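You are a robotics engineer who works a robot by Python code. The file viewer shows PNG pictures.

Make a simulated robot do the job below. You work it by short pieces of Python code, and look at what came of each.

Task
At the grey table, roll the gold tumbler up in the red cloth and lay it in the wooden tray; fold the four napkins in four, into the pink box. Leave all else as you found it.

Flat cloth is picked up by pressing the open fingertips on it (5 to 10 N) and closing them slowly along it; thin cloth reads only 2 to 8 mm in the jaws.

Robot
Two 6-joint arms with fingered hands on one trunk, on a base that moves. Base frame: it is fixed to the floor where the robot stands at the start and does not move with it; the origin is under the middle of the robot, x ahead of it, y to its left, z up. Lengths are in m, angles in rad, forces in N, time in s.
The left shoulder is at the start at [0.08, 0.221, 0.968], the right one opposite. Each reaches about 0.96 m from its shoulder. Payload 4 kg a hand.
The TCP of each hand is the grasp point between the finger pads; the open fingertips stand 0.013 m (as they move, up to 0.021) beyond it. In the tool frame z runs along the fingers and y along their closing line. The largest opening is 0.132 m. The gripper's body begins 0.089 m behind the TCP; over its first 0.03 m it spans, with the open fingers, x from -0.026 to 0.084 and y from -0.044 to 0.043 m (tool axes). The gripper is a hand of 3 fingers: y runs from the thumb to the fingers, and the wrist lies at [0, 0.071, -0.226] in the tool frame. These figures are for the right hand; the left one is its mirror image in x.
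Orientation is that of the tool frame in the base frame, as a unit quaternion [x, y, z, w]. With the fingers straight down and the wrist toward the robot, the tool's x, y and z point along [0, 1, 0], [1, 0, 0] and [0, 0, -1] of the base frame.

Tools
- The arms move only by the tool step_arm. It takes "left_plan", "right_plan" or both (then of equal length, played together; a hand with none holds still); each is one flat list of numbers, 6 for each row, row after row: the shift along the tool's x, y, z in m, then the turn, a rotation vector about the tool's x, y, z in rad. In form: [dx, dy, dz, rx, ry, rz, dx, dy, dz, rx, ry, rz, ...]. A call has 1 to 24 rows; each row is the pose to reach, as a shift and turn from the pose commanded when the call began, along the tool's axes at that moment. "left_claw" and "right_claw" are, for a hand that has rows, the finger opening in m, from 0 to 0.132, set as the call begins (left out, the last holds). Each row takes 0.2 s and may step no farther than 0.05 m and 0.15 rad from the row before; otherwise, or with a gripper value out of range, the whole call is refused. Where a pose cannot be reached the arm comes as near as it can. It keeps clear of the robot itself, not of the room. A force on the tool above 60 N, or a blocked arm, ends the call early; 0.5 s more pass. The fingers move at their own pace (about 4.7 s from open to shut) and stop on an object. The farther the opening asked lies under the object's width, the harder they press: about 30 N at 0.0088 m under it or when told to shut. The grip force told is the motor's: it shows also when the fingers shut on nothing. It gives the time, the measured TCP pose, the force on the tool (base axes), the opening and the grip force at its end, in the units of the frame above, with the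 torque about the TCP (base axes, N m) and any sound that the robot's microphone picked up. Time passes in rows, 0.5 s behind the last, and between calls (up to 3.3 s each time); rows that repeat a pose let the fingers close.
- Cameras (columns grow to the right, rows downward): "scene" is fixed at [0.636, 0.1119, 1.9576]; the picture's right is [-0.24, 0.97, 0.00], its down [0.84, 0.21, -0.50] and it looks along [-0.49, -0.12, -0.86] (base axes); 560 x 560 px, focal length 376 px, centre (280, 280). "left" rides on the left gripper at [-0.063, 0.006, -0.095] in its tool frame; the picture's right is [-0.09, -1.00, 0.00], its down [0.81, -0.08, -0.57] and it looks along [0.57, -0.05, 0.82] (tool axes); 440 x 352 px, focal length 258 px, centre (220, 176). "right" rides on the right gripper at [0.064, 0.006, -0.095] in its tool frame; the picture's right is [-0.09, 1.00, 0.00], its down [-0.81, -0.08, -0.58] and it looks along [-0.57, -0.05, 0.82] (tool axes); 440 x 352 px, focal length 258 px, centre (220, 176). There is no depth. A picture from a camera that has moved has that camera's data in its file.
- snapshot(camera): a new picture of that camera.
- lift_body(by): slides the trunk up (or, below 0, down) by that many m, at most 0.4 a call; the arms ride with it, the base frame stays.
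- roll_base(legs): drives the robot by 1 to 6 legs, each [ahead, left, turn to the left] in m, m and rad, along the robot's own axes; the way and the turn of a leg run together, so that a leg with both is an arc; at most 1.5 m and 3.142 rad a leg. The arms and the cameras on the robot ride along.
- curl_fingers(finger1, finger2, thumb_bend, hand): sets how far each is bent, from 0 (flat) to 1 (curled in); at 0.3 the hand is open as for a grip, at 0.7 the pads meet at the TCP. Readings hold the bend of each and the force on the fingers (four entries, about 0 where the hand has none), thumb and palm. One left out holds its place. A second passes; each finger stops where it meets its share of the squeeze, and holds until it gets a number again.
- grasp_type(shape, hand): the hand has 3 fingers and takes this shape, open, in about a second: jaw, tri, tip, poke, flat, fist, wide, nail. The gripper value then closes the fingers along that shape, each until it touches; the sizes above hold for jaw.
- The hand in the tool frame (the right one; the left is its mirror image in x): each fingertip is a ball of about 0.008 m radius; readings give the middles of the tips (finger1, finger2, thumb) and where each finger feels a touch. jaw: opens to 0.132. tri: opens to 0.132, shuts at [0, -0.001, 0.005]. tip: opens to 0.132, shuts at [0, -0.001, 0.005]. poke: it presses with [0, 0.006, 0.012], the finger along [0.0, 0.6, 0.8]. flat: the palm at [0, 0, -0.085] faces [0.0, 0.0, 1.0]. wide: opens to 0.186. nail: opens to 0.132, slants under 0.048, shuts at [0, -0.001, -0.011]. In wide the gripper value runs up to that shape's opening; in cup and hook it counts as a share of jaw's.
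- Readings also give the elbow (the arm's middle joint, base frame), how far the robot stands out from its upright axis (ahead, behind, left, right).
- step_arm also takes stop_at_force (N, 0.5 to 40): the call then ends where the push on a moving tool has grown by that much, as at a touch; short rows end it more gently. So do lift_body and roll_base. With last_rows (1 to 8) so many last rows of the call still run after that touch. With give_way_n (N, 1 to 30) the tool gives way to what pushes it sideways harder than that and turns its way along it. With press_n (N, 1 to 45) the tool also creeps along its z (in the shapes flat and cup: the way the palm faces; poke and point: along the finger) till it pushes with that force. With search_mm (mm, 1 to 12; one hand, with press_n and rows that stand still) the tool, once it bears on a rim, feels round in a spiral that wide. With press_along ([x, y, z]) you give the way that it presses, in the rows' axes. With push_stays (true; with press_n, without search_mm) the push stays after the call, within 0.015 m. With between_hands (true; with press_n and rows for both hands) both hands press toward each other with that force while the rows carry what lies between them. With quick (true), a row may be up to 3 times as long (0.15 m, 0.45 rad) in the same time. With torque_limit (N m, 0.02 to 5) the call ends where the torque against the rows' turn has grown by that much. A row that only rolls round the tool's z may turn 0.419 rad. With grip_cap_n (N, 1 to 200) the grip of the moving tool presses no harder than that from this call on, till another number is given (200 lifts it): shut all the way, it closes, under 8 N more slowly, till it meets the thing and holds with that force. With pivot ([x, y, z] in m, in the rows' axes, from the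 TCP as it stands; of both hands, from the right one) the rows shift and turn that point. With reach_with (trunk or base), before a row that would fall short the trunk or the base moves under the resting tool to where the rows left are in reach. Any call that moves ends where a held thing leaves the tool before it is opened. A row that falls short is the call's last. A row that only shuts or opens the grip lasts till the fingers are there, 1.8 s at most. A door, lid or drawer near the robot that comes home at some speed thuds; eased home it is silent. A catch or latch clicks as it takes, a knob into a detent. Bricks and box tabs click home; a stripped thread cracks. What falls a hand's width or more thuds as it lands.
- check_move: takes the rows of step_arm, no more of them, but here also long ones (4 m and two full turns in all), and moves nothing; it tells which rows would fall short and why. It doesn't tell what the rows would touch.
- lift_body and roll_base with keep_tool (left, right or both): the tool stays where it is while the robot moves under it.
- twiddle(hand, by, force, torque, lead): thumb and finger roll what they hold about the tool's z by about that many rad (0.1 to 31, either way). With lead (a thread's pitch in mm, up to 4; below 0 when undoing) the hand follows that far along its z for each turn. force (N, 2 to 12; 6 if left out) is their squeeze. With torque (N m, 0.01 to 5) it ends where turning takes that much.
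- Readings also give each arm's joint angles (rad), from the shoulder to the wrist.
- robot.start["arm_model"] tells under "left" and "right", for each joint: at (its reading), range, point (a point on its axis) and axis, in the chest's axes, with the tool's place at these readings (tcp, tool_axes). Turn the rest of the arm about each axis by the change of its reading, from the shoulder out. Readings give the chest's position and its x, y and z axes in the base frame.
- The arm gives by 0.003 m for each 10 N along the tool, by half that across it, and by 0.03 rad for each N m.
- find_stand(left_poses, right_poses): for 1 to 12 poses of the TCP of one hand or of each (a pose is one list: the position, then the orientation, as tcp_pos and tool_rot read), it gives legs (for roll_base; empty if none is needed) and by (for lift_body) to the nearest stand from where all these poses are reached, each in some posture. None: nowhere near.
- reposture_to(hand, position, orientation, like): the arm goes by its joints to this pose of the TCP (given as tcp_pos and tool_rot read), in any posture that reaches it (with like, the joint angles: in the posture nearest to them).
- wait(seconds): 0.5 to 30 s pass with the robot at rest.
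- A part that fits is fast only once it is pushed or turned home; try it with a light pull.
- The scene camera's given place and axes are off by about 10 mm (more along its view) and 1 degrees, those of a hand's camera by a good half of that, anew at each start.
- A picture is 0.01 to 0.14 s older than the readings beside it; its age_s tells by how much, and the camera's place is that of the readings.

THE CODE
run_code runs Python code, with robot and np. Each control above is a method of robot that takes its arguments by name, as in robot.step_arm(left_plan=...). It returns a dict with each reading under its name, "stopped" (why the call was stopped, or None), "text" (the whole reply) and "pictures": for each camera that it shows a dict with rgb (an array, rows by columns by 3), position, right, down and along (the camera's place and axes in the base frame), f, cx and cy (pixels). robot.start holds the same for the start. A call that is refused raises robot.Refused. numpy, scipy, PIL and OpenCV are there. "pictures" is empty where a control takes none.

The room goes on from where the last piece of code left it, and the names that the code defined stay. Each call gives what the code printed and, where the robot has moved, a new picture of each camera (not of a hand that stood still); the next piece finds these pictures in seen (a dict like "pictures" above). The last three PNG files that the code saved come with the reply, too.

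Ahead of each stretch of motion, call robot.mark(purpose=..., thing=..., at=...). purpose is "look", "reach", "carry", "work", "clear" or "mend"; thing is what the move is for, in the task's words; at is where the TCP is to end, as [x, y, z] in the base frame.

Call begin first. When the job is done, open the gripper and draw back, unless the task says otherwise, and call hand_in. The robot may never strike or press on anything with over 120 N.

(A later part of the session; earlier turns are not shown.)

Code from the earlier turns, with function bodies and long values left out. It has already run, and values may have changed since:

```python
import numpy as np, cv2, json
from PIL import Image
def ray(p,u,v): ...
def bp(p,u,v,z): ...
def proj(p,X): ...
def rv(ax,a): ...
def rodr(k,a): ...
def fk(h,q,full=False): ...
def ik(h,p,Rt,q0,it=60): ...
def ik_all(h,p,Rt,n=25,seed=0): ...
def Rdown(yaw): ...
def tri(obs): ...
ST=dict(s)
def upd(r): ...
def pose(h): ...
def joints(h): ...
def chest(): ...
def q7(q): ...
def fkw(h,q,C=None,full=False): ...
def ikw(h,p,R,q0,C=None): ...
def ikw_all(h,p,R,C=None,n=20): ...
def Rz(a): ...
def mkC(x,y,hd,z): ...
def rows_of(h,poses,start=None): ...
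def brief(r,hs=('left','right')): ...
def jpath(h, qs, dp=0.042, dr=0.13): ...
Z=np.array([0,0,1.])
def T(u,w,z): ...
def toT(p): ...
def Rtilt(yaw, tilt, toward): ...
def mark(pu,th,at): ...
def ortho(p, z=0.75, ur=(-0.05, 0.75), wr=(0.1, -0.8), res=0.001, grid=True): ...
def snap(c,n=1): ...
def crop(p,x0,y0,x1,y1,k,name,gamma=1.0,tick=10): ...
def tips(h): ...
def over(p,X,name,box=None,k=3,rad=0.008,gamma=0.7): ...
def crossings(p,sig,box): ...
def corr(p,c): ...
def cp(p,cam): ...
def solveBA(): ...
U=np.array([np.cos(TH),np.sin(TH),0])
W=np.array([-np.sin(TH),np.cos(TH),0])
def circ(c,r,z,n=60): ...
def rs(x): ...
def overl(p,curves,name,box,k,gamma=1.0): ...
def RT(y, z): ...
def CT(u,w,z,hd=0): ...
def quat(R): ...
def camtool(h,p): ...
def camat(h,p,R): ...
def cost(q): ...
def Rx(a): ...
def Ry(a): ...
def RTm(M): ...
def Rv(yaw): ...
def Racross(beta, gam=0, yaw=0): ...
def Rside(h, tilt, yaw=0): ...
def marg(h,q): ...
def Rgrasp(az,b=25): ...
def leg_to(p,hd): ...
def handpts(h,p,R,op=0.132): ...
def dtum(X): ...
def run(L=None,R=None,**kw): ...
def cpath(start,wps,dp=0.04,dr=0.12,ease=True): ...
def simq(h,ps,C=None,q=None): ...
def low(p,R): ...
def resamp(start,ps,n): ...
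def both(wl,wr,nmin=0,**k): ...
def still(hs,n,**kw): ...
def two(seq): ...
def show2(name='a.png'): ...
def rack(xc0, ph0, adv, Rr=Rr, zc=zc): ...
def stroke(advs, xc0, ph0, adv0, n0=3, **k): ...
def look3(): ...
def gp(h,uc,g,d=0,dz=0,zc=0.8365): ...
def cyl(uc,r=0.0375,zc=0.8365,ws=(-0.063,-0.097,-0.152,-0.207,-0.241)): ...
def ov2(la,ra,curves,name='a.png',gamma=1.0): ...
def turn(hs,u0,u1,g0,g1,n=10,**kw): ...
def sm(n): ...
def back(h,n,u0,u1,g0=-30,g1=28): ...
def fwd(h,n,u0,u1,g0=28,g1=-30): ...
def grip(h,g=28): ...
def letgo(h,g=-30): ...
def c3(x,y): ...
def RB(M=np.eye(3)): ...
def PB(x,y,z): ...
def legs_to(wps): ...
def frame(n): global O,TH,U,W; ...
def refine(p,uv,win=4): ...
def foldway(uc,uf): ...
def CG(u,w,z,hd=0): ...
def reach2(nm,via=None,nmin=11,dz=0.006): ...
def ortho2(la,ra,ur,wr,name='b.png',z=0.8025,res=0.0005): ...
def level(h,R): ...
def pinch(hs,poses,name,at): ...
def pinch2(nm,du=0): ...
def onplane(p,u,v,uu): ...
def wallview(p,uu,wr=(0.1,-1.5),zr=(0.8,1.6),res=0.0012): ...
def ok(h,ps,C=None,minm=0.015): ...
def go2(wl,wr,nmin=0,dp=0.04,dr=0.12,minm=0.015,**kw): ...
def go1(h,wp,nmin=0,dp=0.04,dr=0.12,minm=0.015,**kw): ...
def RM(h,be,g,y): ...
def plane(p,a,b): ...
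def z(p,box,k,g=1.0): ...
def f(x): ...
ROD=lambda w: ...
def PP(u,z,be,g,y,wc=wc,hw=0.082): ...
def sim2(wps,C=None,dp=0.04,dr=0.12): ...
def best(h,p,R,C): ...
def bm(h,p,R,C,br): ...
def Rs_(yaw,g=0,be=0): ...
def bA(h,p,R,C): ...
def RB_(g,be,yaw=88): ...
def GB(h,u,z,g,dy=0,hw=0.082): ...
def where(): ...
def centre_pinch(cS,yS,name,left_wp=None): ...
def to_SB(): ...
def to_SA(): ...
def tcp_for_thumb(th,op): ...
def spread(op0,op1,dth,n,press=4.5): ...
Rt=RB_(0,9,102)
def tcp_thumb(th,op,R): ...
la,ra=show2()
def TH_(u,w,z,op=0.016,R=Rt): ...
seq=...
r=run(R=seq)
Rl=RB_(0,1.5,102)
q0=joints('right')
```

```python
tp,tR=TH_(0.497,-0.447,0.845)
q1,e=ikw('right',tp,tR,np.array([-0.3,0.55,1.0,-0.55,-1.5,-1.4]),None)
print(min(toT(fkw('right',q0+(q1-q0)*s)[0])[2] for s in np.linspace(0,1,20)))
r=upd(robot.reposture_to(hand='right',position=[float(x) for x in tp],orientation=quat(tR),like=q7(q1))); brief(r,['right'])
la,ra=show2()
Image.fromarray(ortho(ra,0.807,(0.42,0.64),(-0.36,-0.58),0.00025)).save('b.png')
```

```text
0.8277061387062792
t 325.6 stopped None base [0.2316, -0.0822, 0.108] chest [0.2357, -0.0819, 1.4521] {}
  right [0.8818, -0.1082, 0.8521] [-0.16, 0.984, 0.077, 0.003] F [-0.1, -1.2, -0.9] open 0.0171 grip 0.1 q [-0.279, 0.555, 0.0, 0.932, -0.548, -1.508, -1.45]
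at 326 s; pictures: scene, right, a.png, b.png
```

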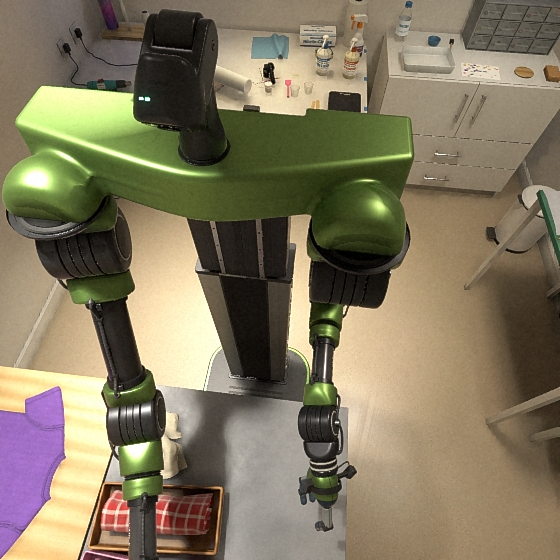

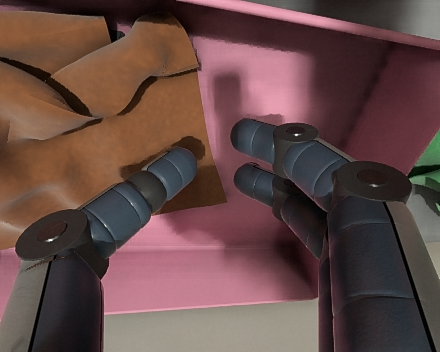

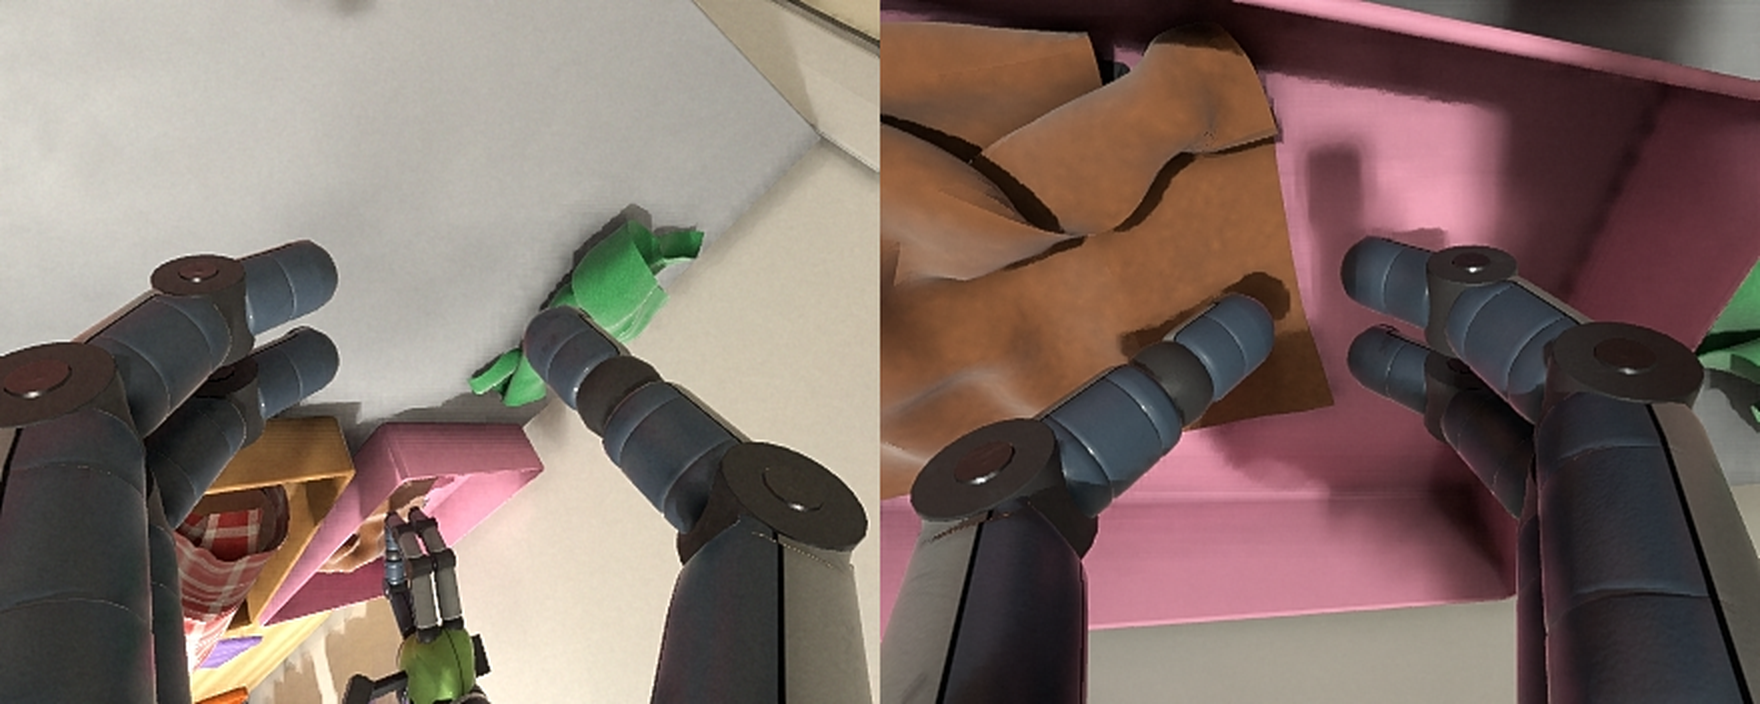

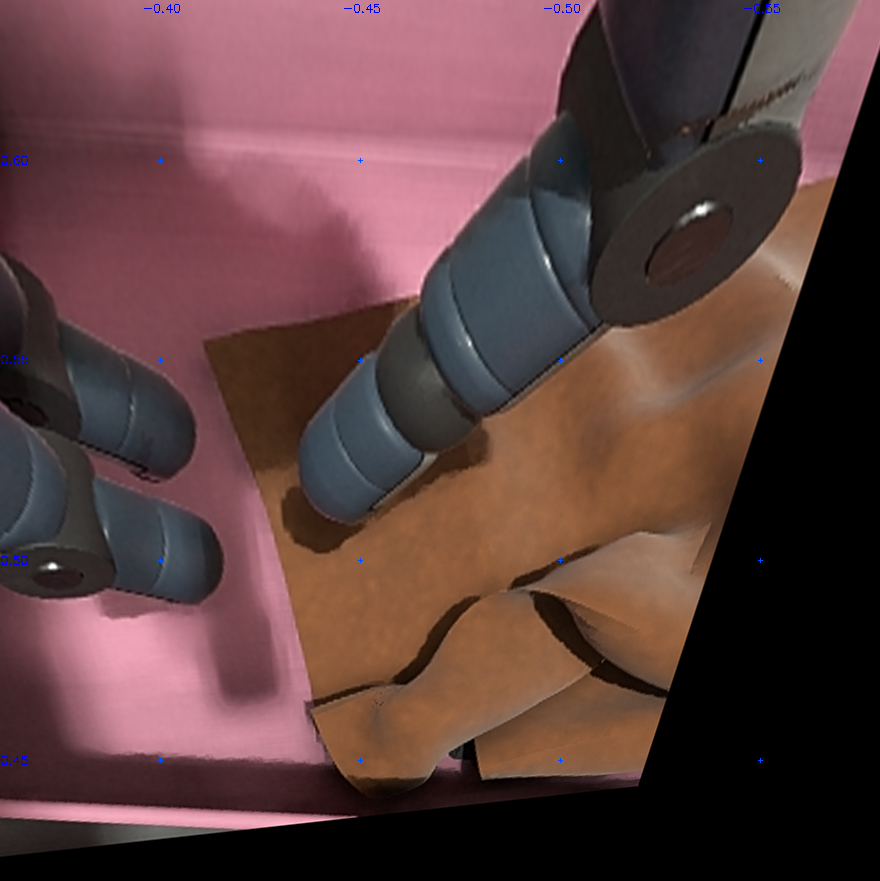

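```python
seq=[TH_(0.496,-0.451,0.828),TH_(0.495,-0.452,0.818),TH_(0.495,-0.452,0.8138),TH_(0.495,-0.452,0.8132),
     TH_(0.496,-0.446,0.8132),TH_(0.498,-0.438,0.8132),TH_(0.500,-0.430,0.8132),TH_(0.501,-0.425,0.8132),TH_(0.501,-0.425,0.8137),TH_(0.500,-0.427,0.826)]
assert ok('right',seq,minm=0.3)
r=run(R=seq)
Rl=RB_(0,1.5,102)
r=go1('right',[TH_(0.503,-0.452,0.832,0.034,Rl)],nmin=4,right_claw=0.034,minm=0.3)
print(toT(tips('right')).round(4))
la,ra=show2()
Image.fromarray(ortho(ra,0.807,(0.42,0.64),(-0.36,-0.58),0.00025)).save('b.png')
```

```text
right n 10 err 0.0000 margin 0.56 maxdq 0.09 qend [-0.31  0.62  0.75 -0.55 -1.43 -1.37]
t 328.1 stopped None base [0.2317, -0.0822, 0.108] chest [0.2356, -0.0818, 1.4521] {}
  right [0.8829, -0.0872, 0.8328] [-0.16, 0.984, 0.077, 0.003] F [-0.3, -1.2, -0.4] open 0.0165 grip 0.1 q [-0.311, 0.614, 0.0, 0.771, -0.552, -1.438, -1.37]
right n 4 err 0.0000 margin 0.54 maxdq 0.04 qend [-0.33  0.66  0.69 -0.67 -1.46 -1.33]
t 329.4 stopped None base [0.2316, -0.0823, 0.108] chest [0.2357, -0.0816, 1.4521] {}
  right [0.8852, -0.1033, 0.8363] [-0.162, 0.987, 0.016, 0.004] F [-0.1, -0.4, -0.2] open 0.0342 grip 0.1 q [-0.332, 0.634, 0.0, 0.731, -0.668, -1.471, -1.34]
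[[ 0.4804 -0.405   0.8322]
 [ 0.5036 -0.3996  0.8321]
 [ 0.5021 -0.4518  0.8319]]
at 329 s; pictures: scene, right, a.png, b.png
```

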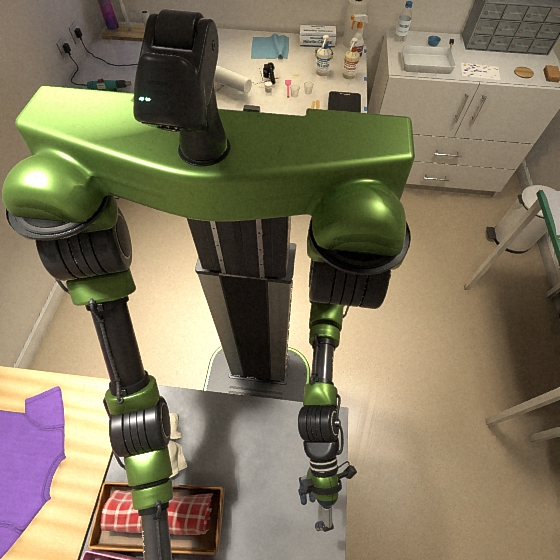

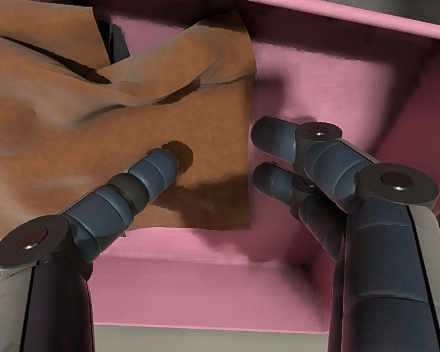

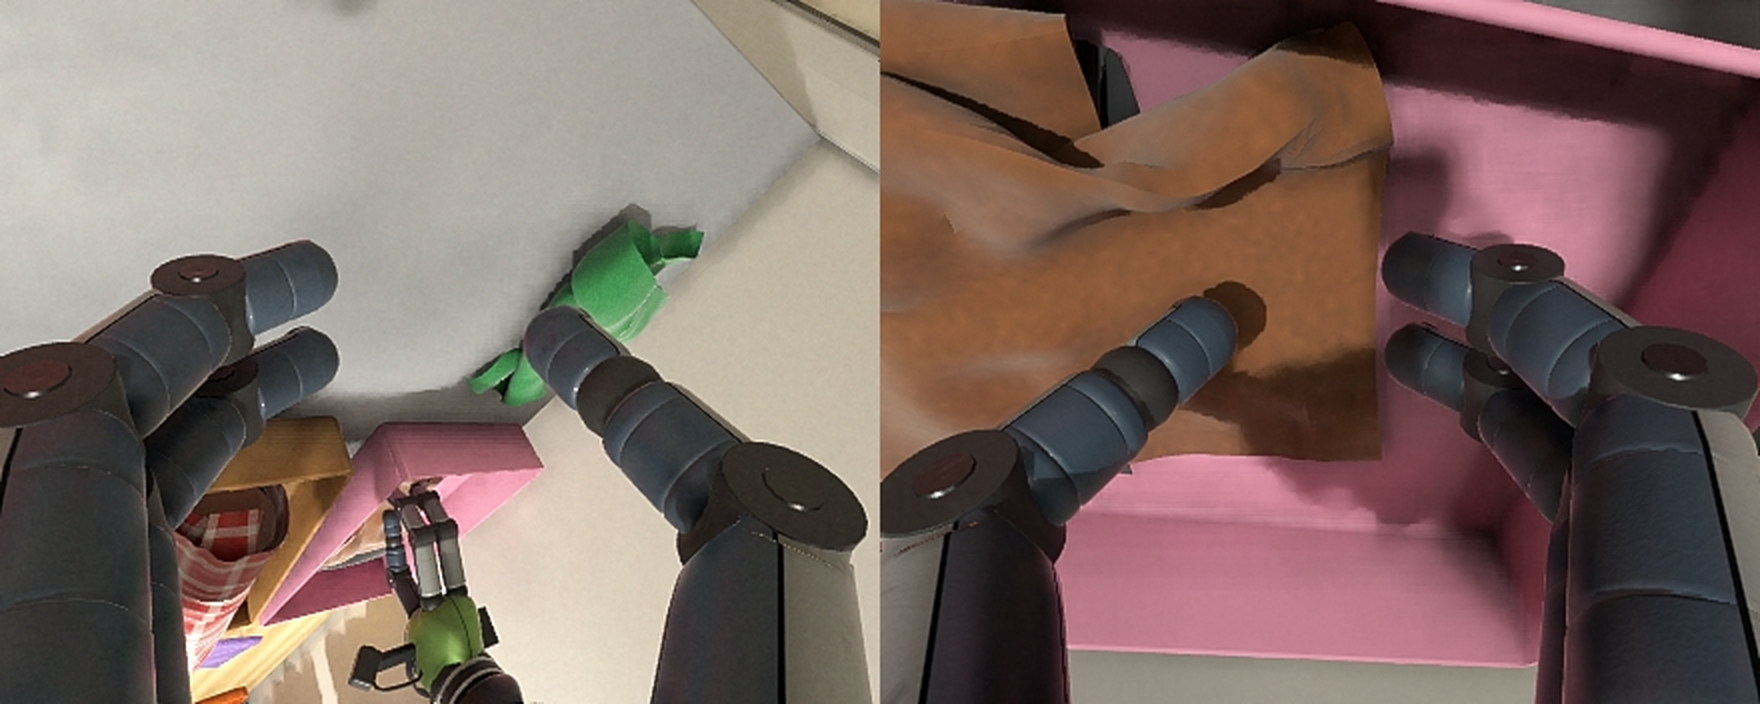

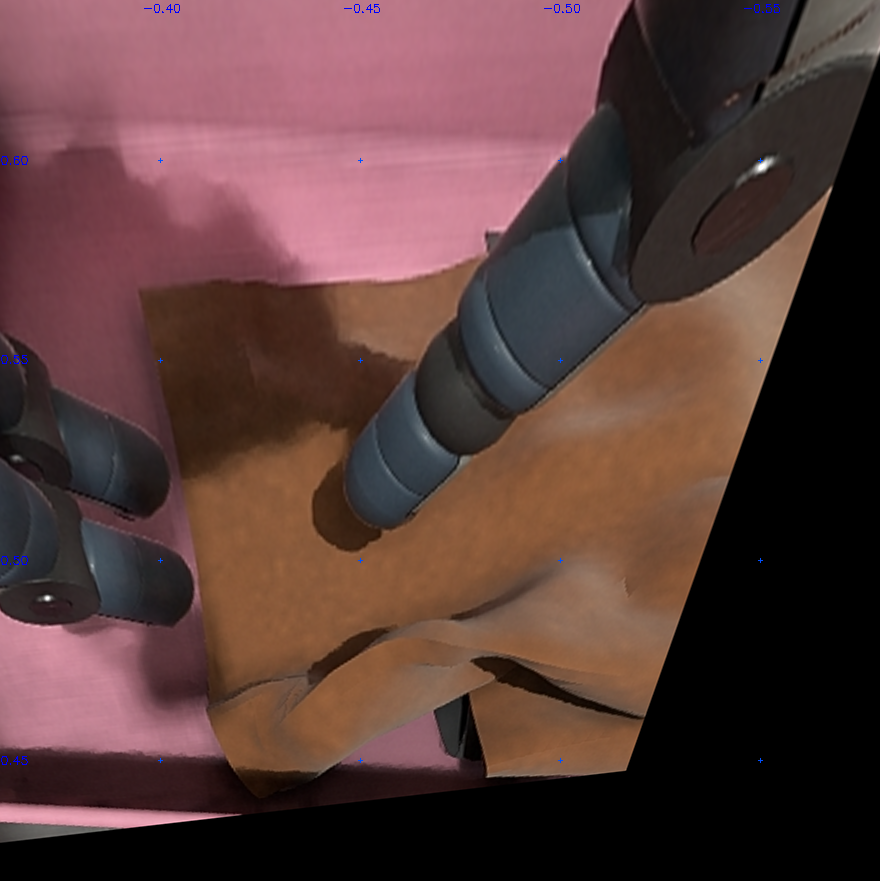

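```python
Rl=level('right',RB_(0,0,99.5))
pT=tcp_thumb(T(0.503,-0.455,0.8135),0.03,Rl)
r=run(R=[(pT+Z*0.012,Rl),(pT+Z*0.005,Rl),(pT+Z*0.001,Rl)],right_claw=0.03,stop_at_force=6)
r=still(['right'],4,press_n=6)
print(toT(tips('right')).round(4))
r=still(['right'],7,press_n=6,grip_cap_n=10,right_claw=0.0)
print(ST['right_fingertips'])
la,ra=show2()
```

```text
t 330.7 stopped None base [0.2316, -0.0822, 0.108] chest [0.236, -0.0816, 1.4521] {}
  right [0.8884, -0.1073, 0.8198] [-0.141, 0.99, 0.014, -0.006] F [-0.1, -0.9, 0.1] open 0.03 grip 0.2 q [-0.323, 0.719, 0.0, 0.522, -0.668, -1.407, -1.251]
t 331.9 stopped None base [0.2316, -0.0823, 0.108] chest [0.2354, -0.0816, 1.4521] {}
  right [0.8884, -0.1076, 0.8188] [-0.141, 0.99, 0.012, -0.005] F [-0.6, -1.0, 6.3] open 0.0305 grip 0.0 q [-0.323, 0.73, 0.0, 0.497, -0.675, -1.4, -1.241]
[[ 0.4838 -0.4113  0.8152]
 [ 0.5078 -0.4071  0.8144]
 [ 0.5035 -0.4552  0.8142]]
t 335.4 stopped None base [0.2316, -0.0822, 0.108] chest [0.2351, -0.0815, 1.4521] {}
  right [0.8889, -0.1075, 0.8194] [-0.141, 0.99, 0.013, -0.004] F [-0.9, -0.1, 5.6] open 0.0 grip 10.5 q [-0.323, 0.73, 0.0, 0.499, -0.674, -1.398, -1.243]
[[0.0123, 0.0052, 0.006], [-0.0124, 0.0044, 0.0062], [-0.0001, -0.0084, 0.0046]]
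at 335 s; pictures: scene, right, a.png
```

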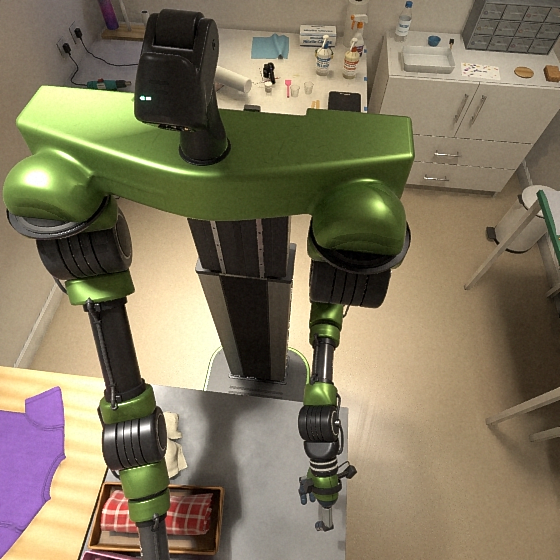

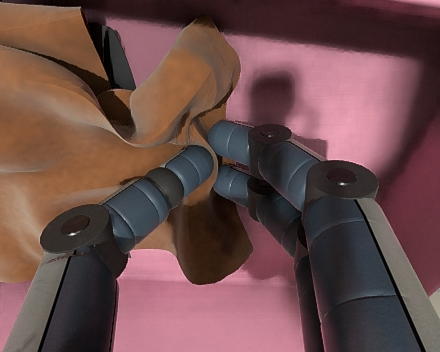

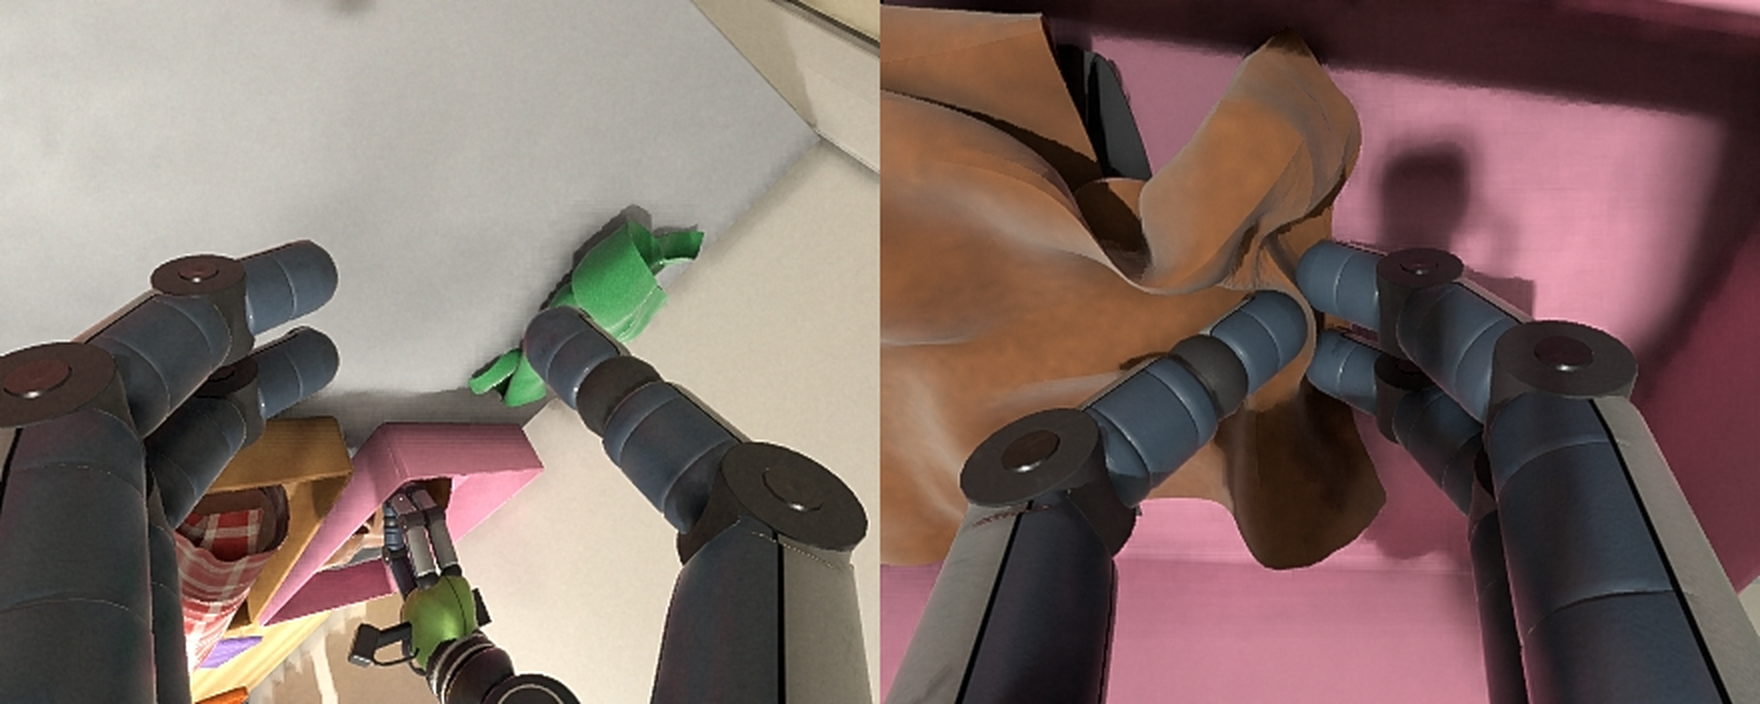

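```python
wp=[(T(0.50,-0.44,0.85),RB_(0,2,98)),(T(0.51,-0.485,0.91),RB_(2,4,95)),(T(0.518,-0.525,0.97),RB_(3,4,92)),(T(0.52,-0.53,1.015),RB_(4,2,92))]
r=go1('right',wp,dp=0.025)
print(ST['right_fingertips'])
la,ra=show2()
crop(la,130,220,260,352,8,'c.png',gamma=0.7)
```

```text
right n 10 err 0.0000 margin 0.16 maxdq 0.19 qend [-0.15  0.6   1.31 -0.7  -1.85 -1.66]
t 337.9 stopped None base [0.2316, -0.0822, 0.108] chest [0.2359, -0.082, 1.4521] {}
  right [0.9179, -0.2034, 1.0128] [-0.073, 0.997, 0.019, 0.034] F [-0.5, -0.7, 0.0] open 0.0 grip 9.8 q [-0.152, 0.585, 0.0, 1.333, -0.702, -1.859, -1.655]
[[0.0126, 0.0053, 0.0047], [-0.0124, 0.0044, 0.0062], [-0.0003, -0.0076, 0.0038]]
at 338 s; pictures: scene, right, a.png, c.png
```

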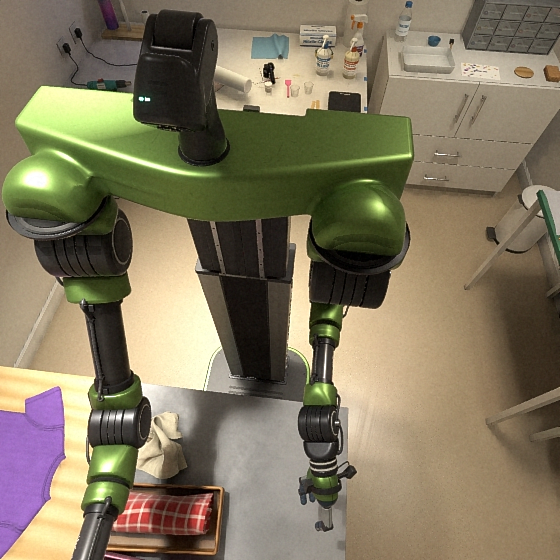

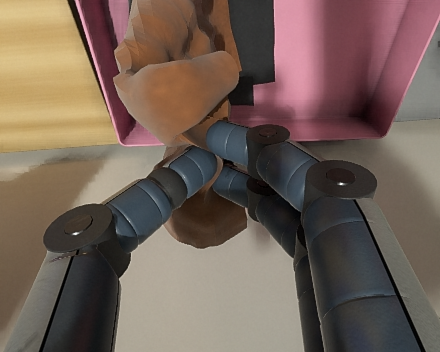

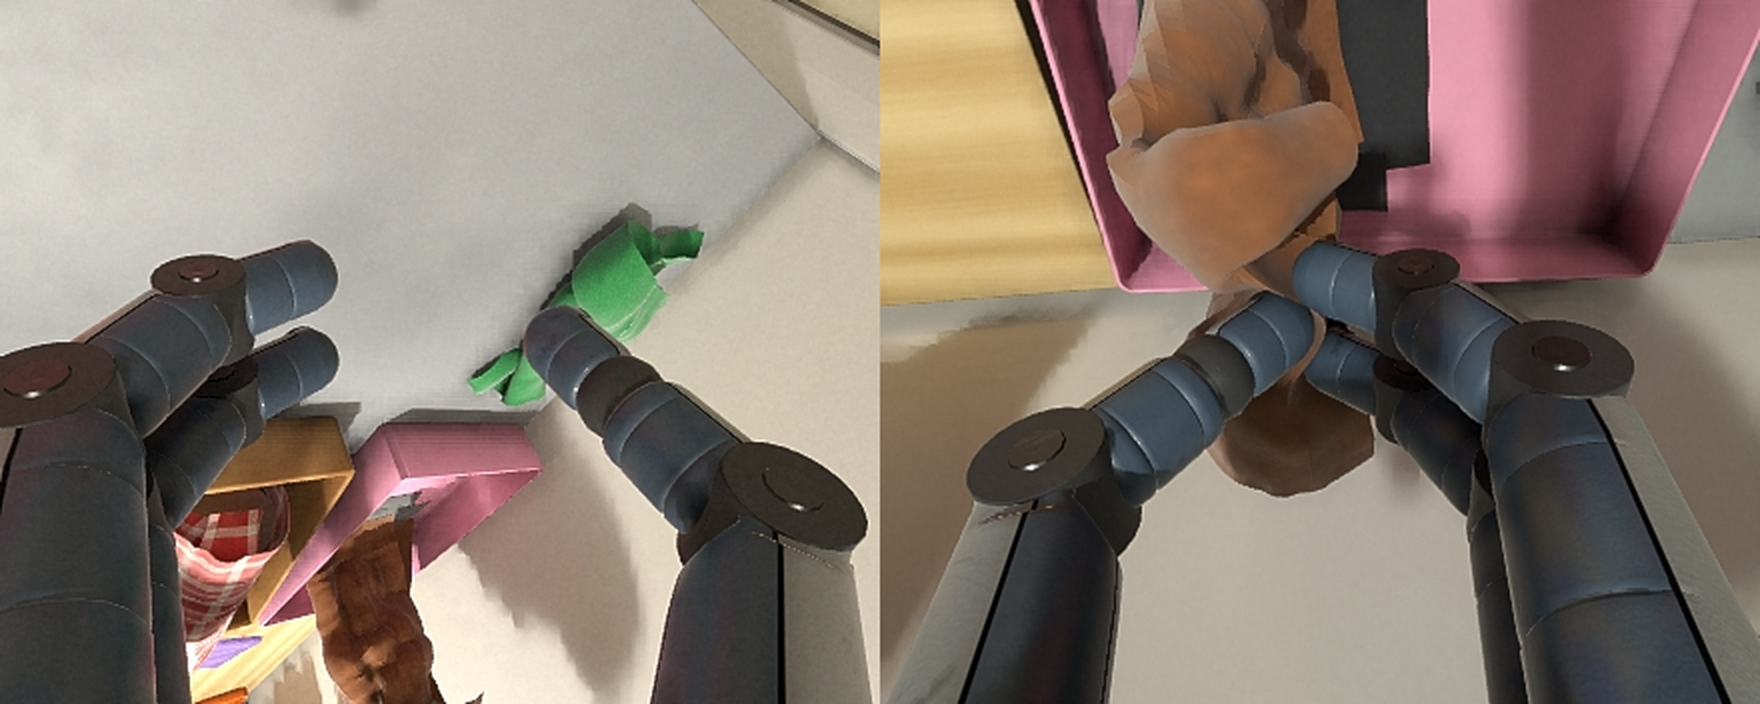

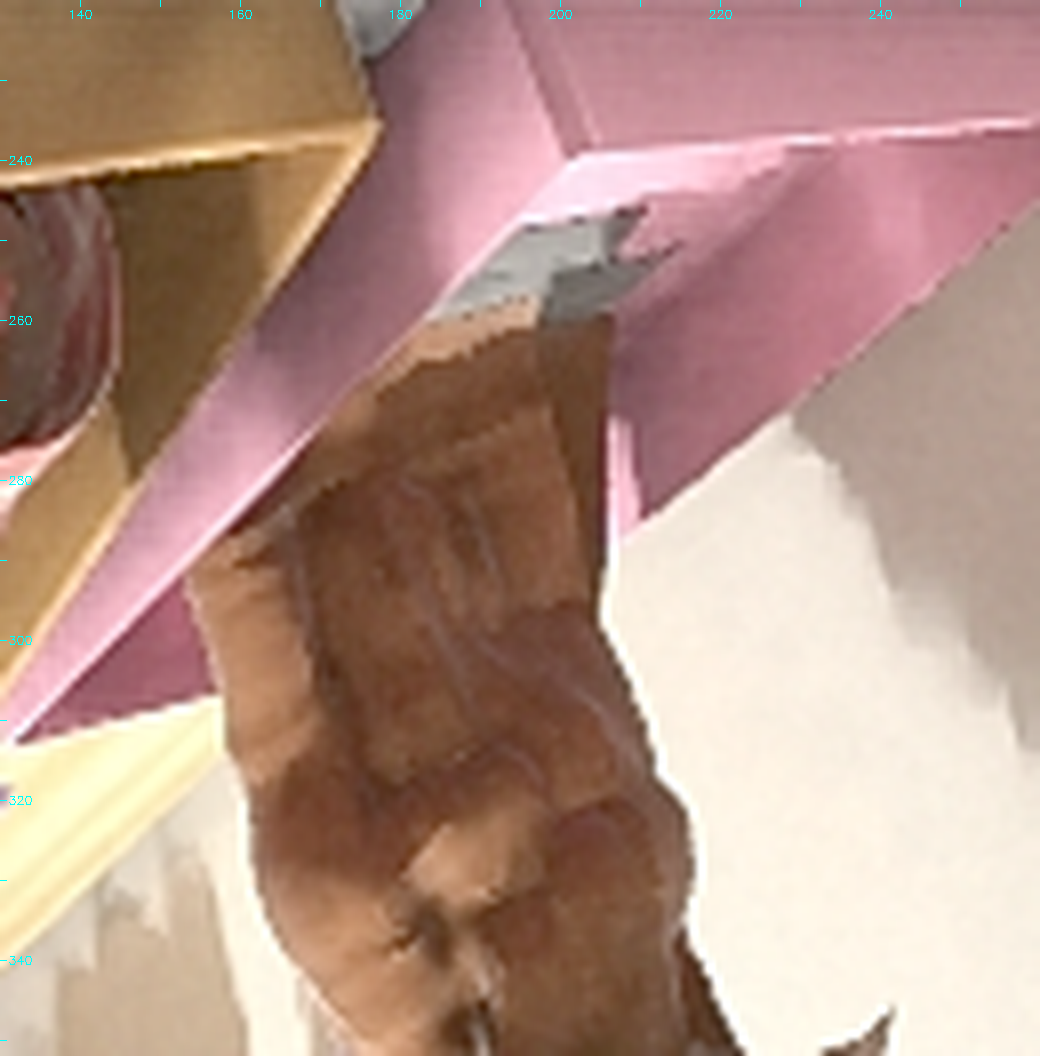

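```python
mark('look','brown napkin',T(0.33,-0.22,0.97))
tgt=(T(0.33,-0.24,0.97),RM('left',-42,24,28))
r=go1('left',[tgt])
la,ra=show2()
c=proj(la,T(0.52,-0.53,0.92))[0]; print(c)
x0=int(np.clip(c[0]-80,0,280)); y0=int(np.clip(c[1]-90,0,172))
crop(la,x0,y0,x0+160,y0+180,6,'c.png',gamma=0.7)
```

```text
left n 5 err 0.0000 margin 0.35 maxdq 0.11 qend [-0.27 -0.45  2.12 -0.5  -0.41 -1.94]
t 339.6 stopped None base [0.2316, -0.0822, 0.108] chest [0.2361, -0.0821, 1.4521] {}
  left [0.6972, 0.0631, 0.9701] [0.775, -0.489, 0.4, -0.008] F [0.5, 2.2, 0.4] open 0.0442 grip 0.1 q [-0.274, -0.45, 0.0, 2.124, -0.515, -0.421, -1.925]
[211.7448 184.8436]
at 340 s; pictures: scene, left, a.png, c.png
```

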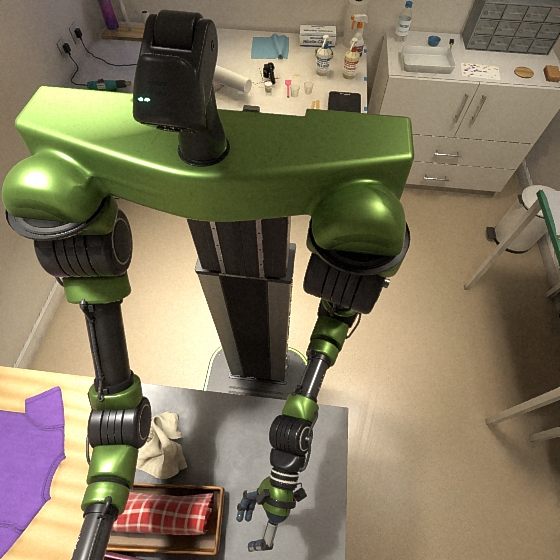

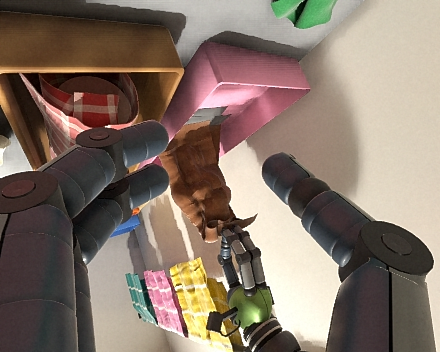

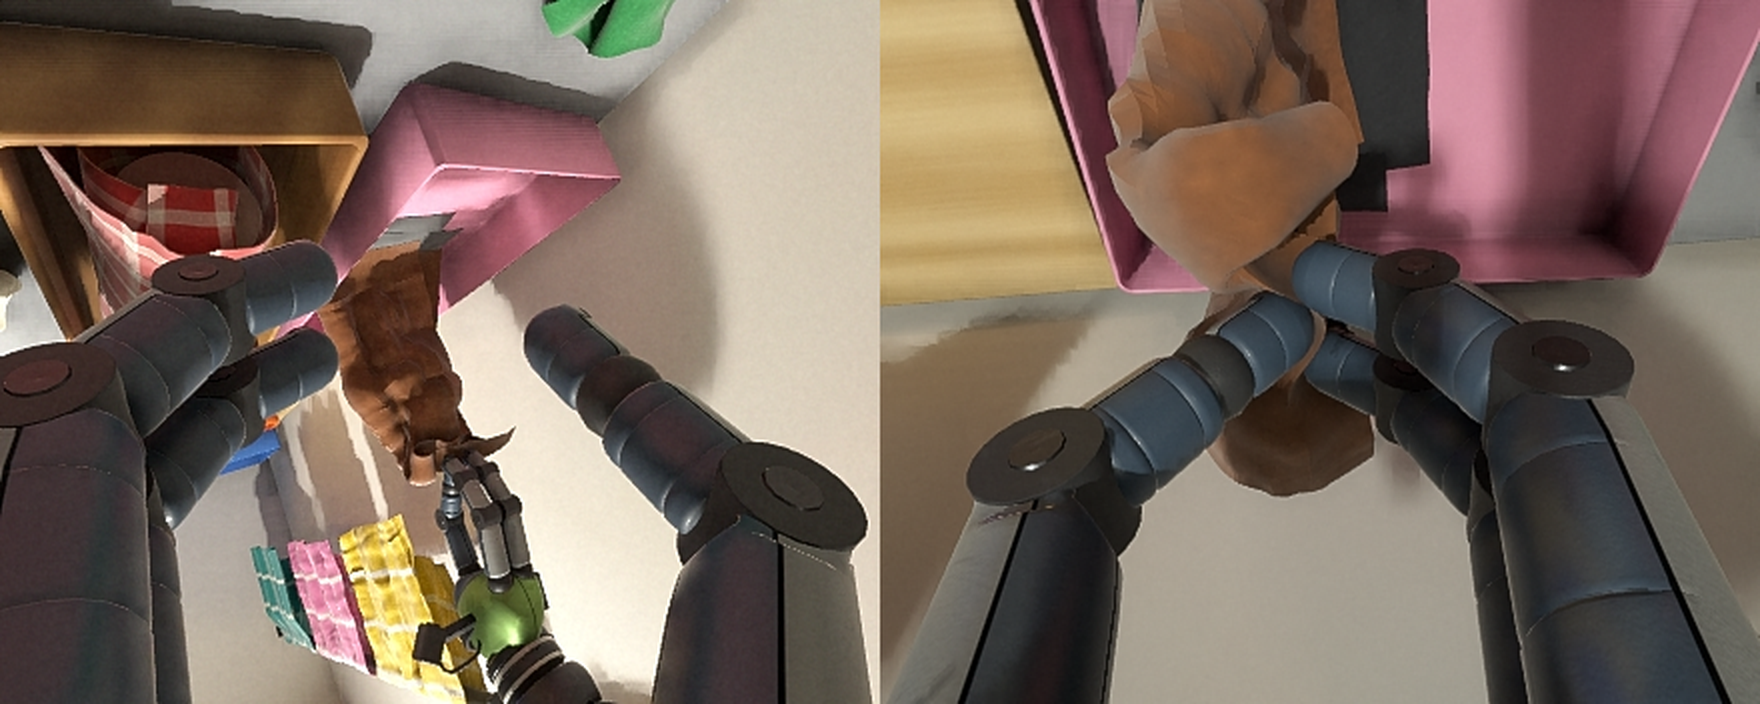

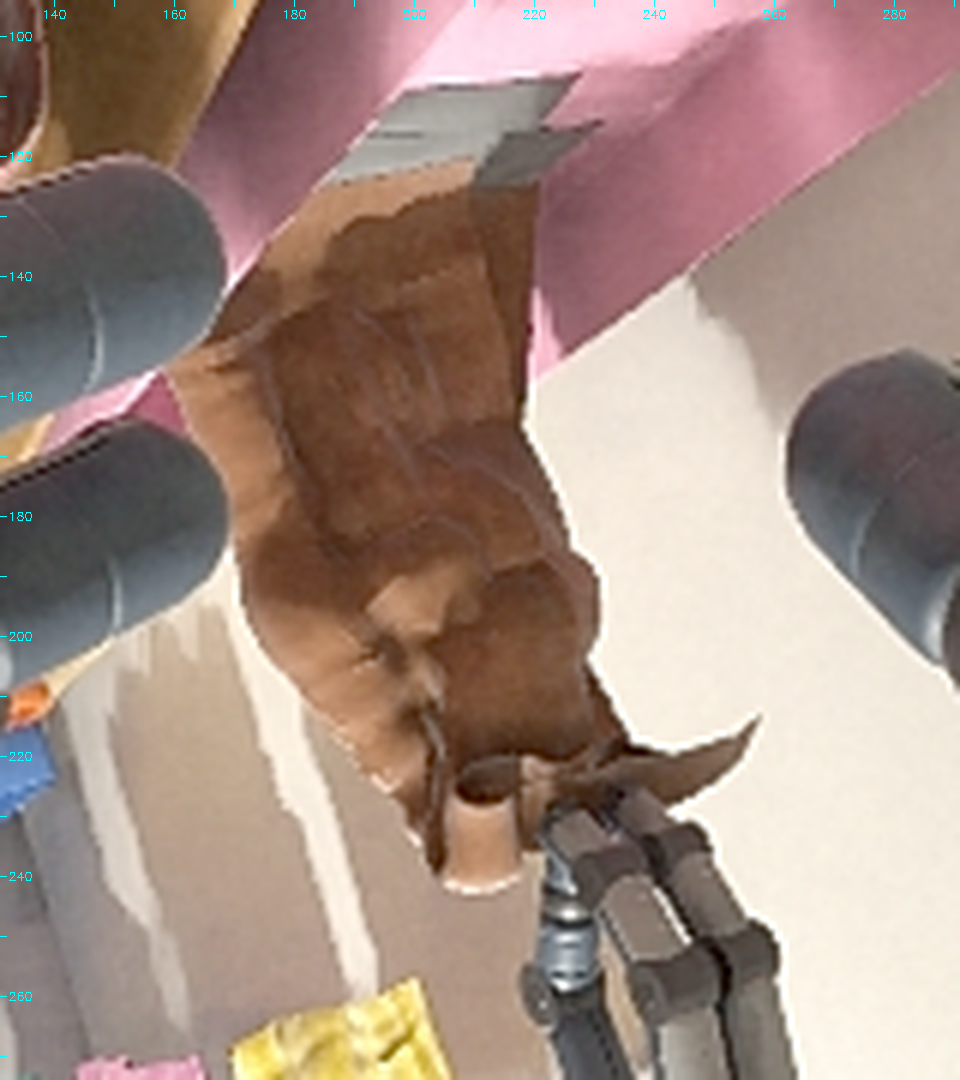

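```python
mark('mend','brown napkin',T(0.515,-0.375,0.83))
wp=[(T(0.52,-0.52,1.05),RB_(5,3,93)),(T(0.522,-0.45,1.058),RB_(5,5,95)),(T(0.524,-0.375,1.055),RB_(5,6,97))]
r=go1('right',wp,dp=0.03,minm=0.03)
la,ra=show2()
c=proj(la,T(0.52,-0.38,0.93))[0]; print(c)
x0=int(np.clip(c[0]-100,0,240)); y0=int(np.clip(c[1]-120,0,112))
crop(la,x0,y0,x0+200,y0+240,5,'c.png',gamma=0.7)
```

```text
right n 7 err 0.0000 margin 0.06 maxdq 0.05 qend [-0.38  0.72  1.23 -0.66 -1.94 -1.53]
t 341.6 stopped None base [0.2316, -0.0822, 0.108] chest [0.2362, -0.0816, 1.4521] {}
  right [0.9055, -0.0488, 1.0546] [-0.122, 0.99, 0.053, 0.042] F [-0.5, -1.0, -0.5] open 0.0 grip 9.8 q [-0.38, 0.71, 0.0, 1.248, -0.66, -1.948, -1.543]
[267.2257 157.1676]
at 342 s; pictures: scene, right, a.png, c.png
```

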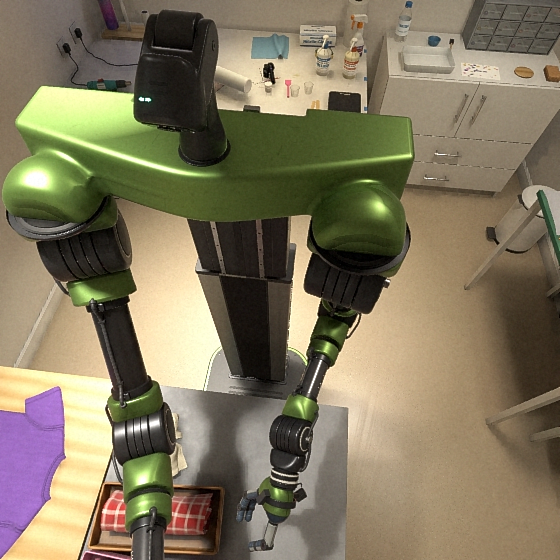

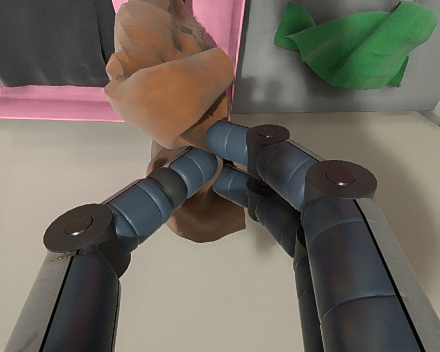

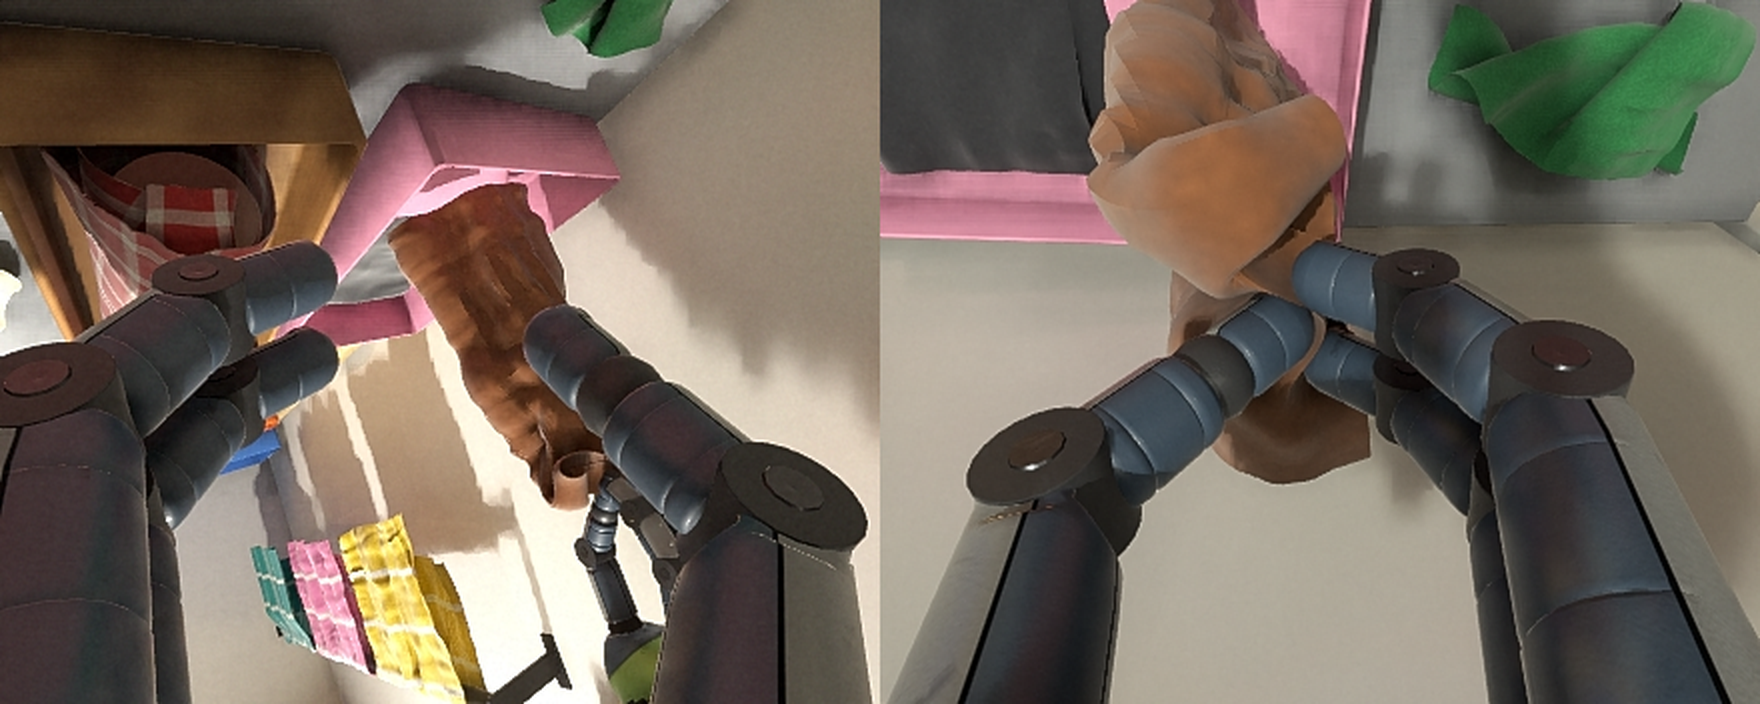

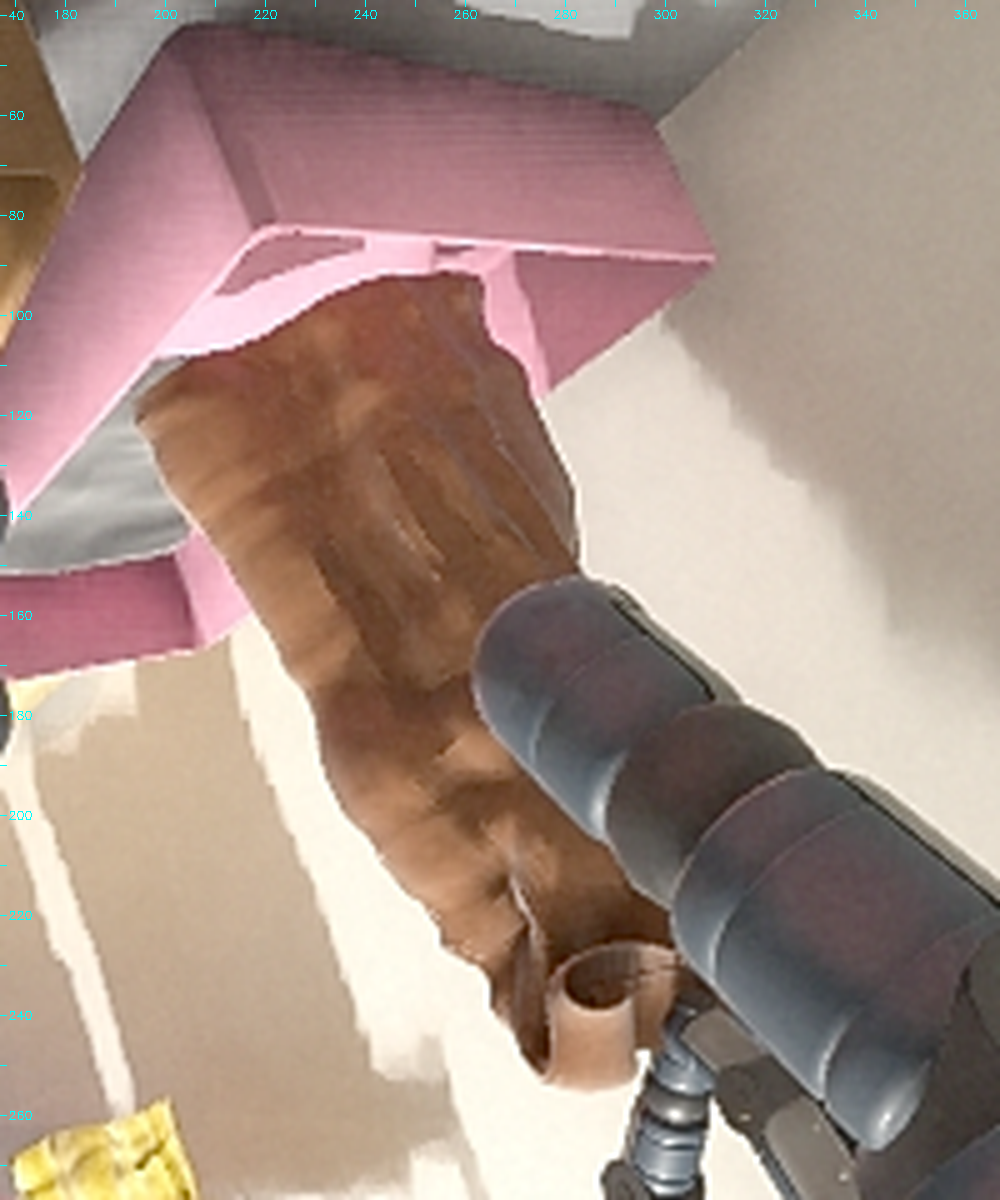

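```python
def onw(p,u,v,ww):
    o,d=ray(p,u,v); t=(ww-toT(o)[1])/(d@W); return toT(o+t*d)
for ww in(-0.37,-0.385,-0.40):
    print(ww,[onw(la,*px,ww).round(3).tolist() for px in[(194,120),(235,94),(263,92),(282,148),(232,185)]])
for px in[(219,82),(309,88)]: print(toT(bp(la,*px,0.854)).round(3))
```

```text
-0.37 [[0.422, -0.37, 0.873], [0.498, -0.37, 0.839], [0.553, -0.37, 0.836], [0.543, -0.37, 0.924], [0.44, -0.37, 0.956]]
-0.385 [[0.432, -0.385, 0.865], [0.514, -0.385, 0.829], [0.572, -0.385, 0.826], [0.562, -0.385, 0.92], [0.451, -0.385, 0.953]]
-0.4 [[0.443, -0.4, 0.857], [0.529, -0.4, 0.819], [0.591, -0.4, 0.815], [0.58, -0.4, 0.915], [0.463, -0.4, 0.951]]
[ 0.438 -0.327  0.854]
[ 0.606 -0.334  0.854]
at 342 s; pictures: none, as the robot has not moved
```

```python
wp=[(T(0.528,-0.338,1.048),RB_(3,8,97)),(T(0.528,-0.365,1.022),RB_(1,12,95)),(T(0.528,-0.42,0.982),RB_(0,14,92)),(T(0.525,-0.468,0.935),RB_(0,12,89))]
r=go1('right',wp,dp=0.025,minm=0.02)
la,ra=show2()
c=proj(la,T(0.52,-0.42,0.86))[0]; print(c)
x0=int(np.clip(c[0]-80,0,280)); y0=int(np.clip(c[1]-70,0,192))
crop(la,x0,y0,x0+160,y0+160,6,'c.png',gamma=0.7)
Image.fromarray(ortho(ra,0.807,(0.42,0.64),(-0.31,-0.63),0.0004)).save('b.png')
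```

```text
right n 9 err 0.0000 margin 0.07 maxdq 0.09 qend [-0.18  0.66  0.99 -0.49 -1.74 -1.44]
t 345.3 stopped None base [0.2316, -0.0822, 0.108] chest [0.2363, -0.0821, 1.4521] {}
  right [0.9181, -0.1418, 0.9356] [-0.047, 0.994, 0.104, -0.005] F [-0.3, -1.4, -0.6] open 0.0 grip 10.1 q [-0.182, 0.651, 0.0, 1.016, -0.489, -1.747, -1.44]
[232.684  125.3544]
at 345 s; pictures: scene, right, a.png, c.png, b.png
```

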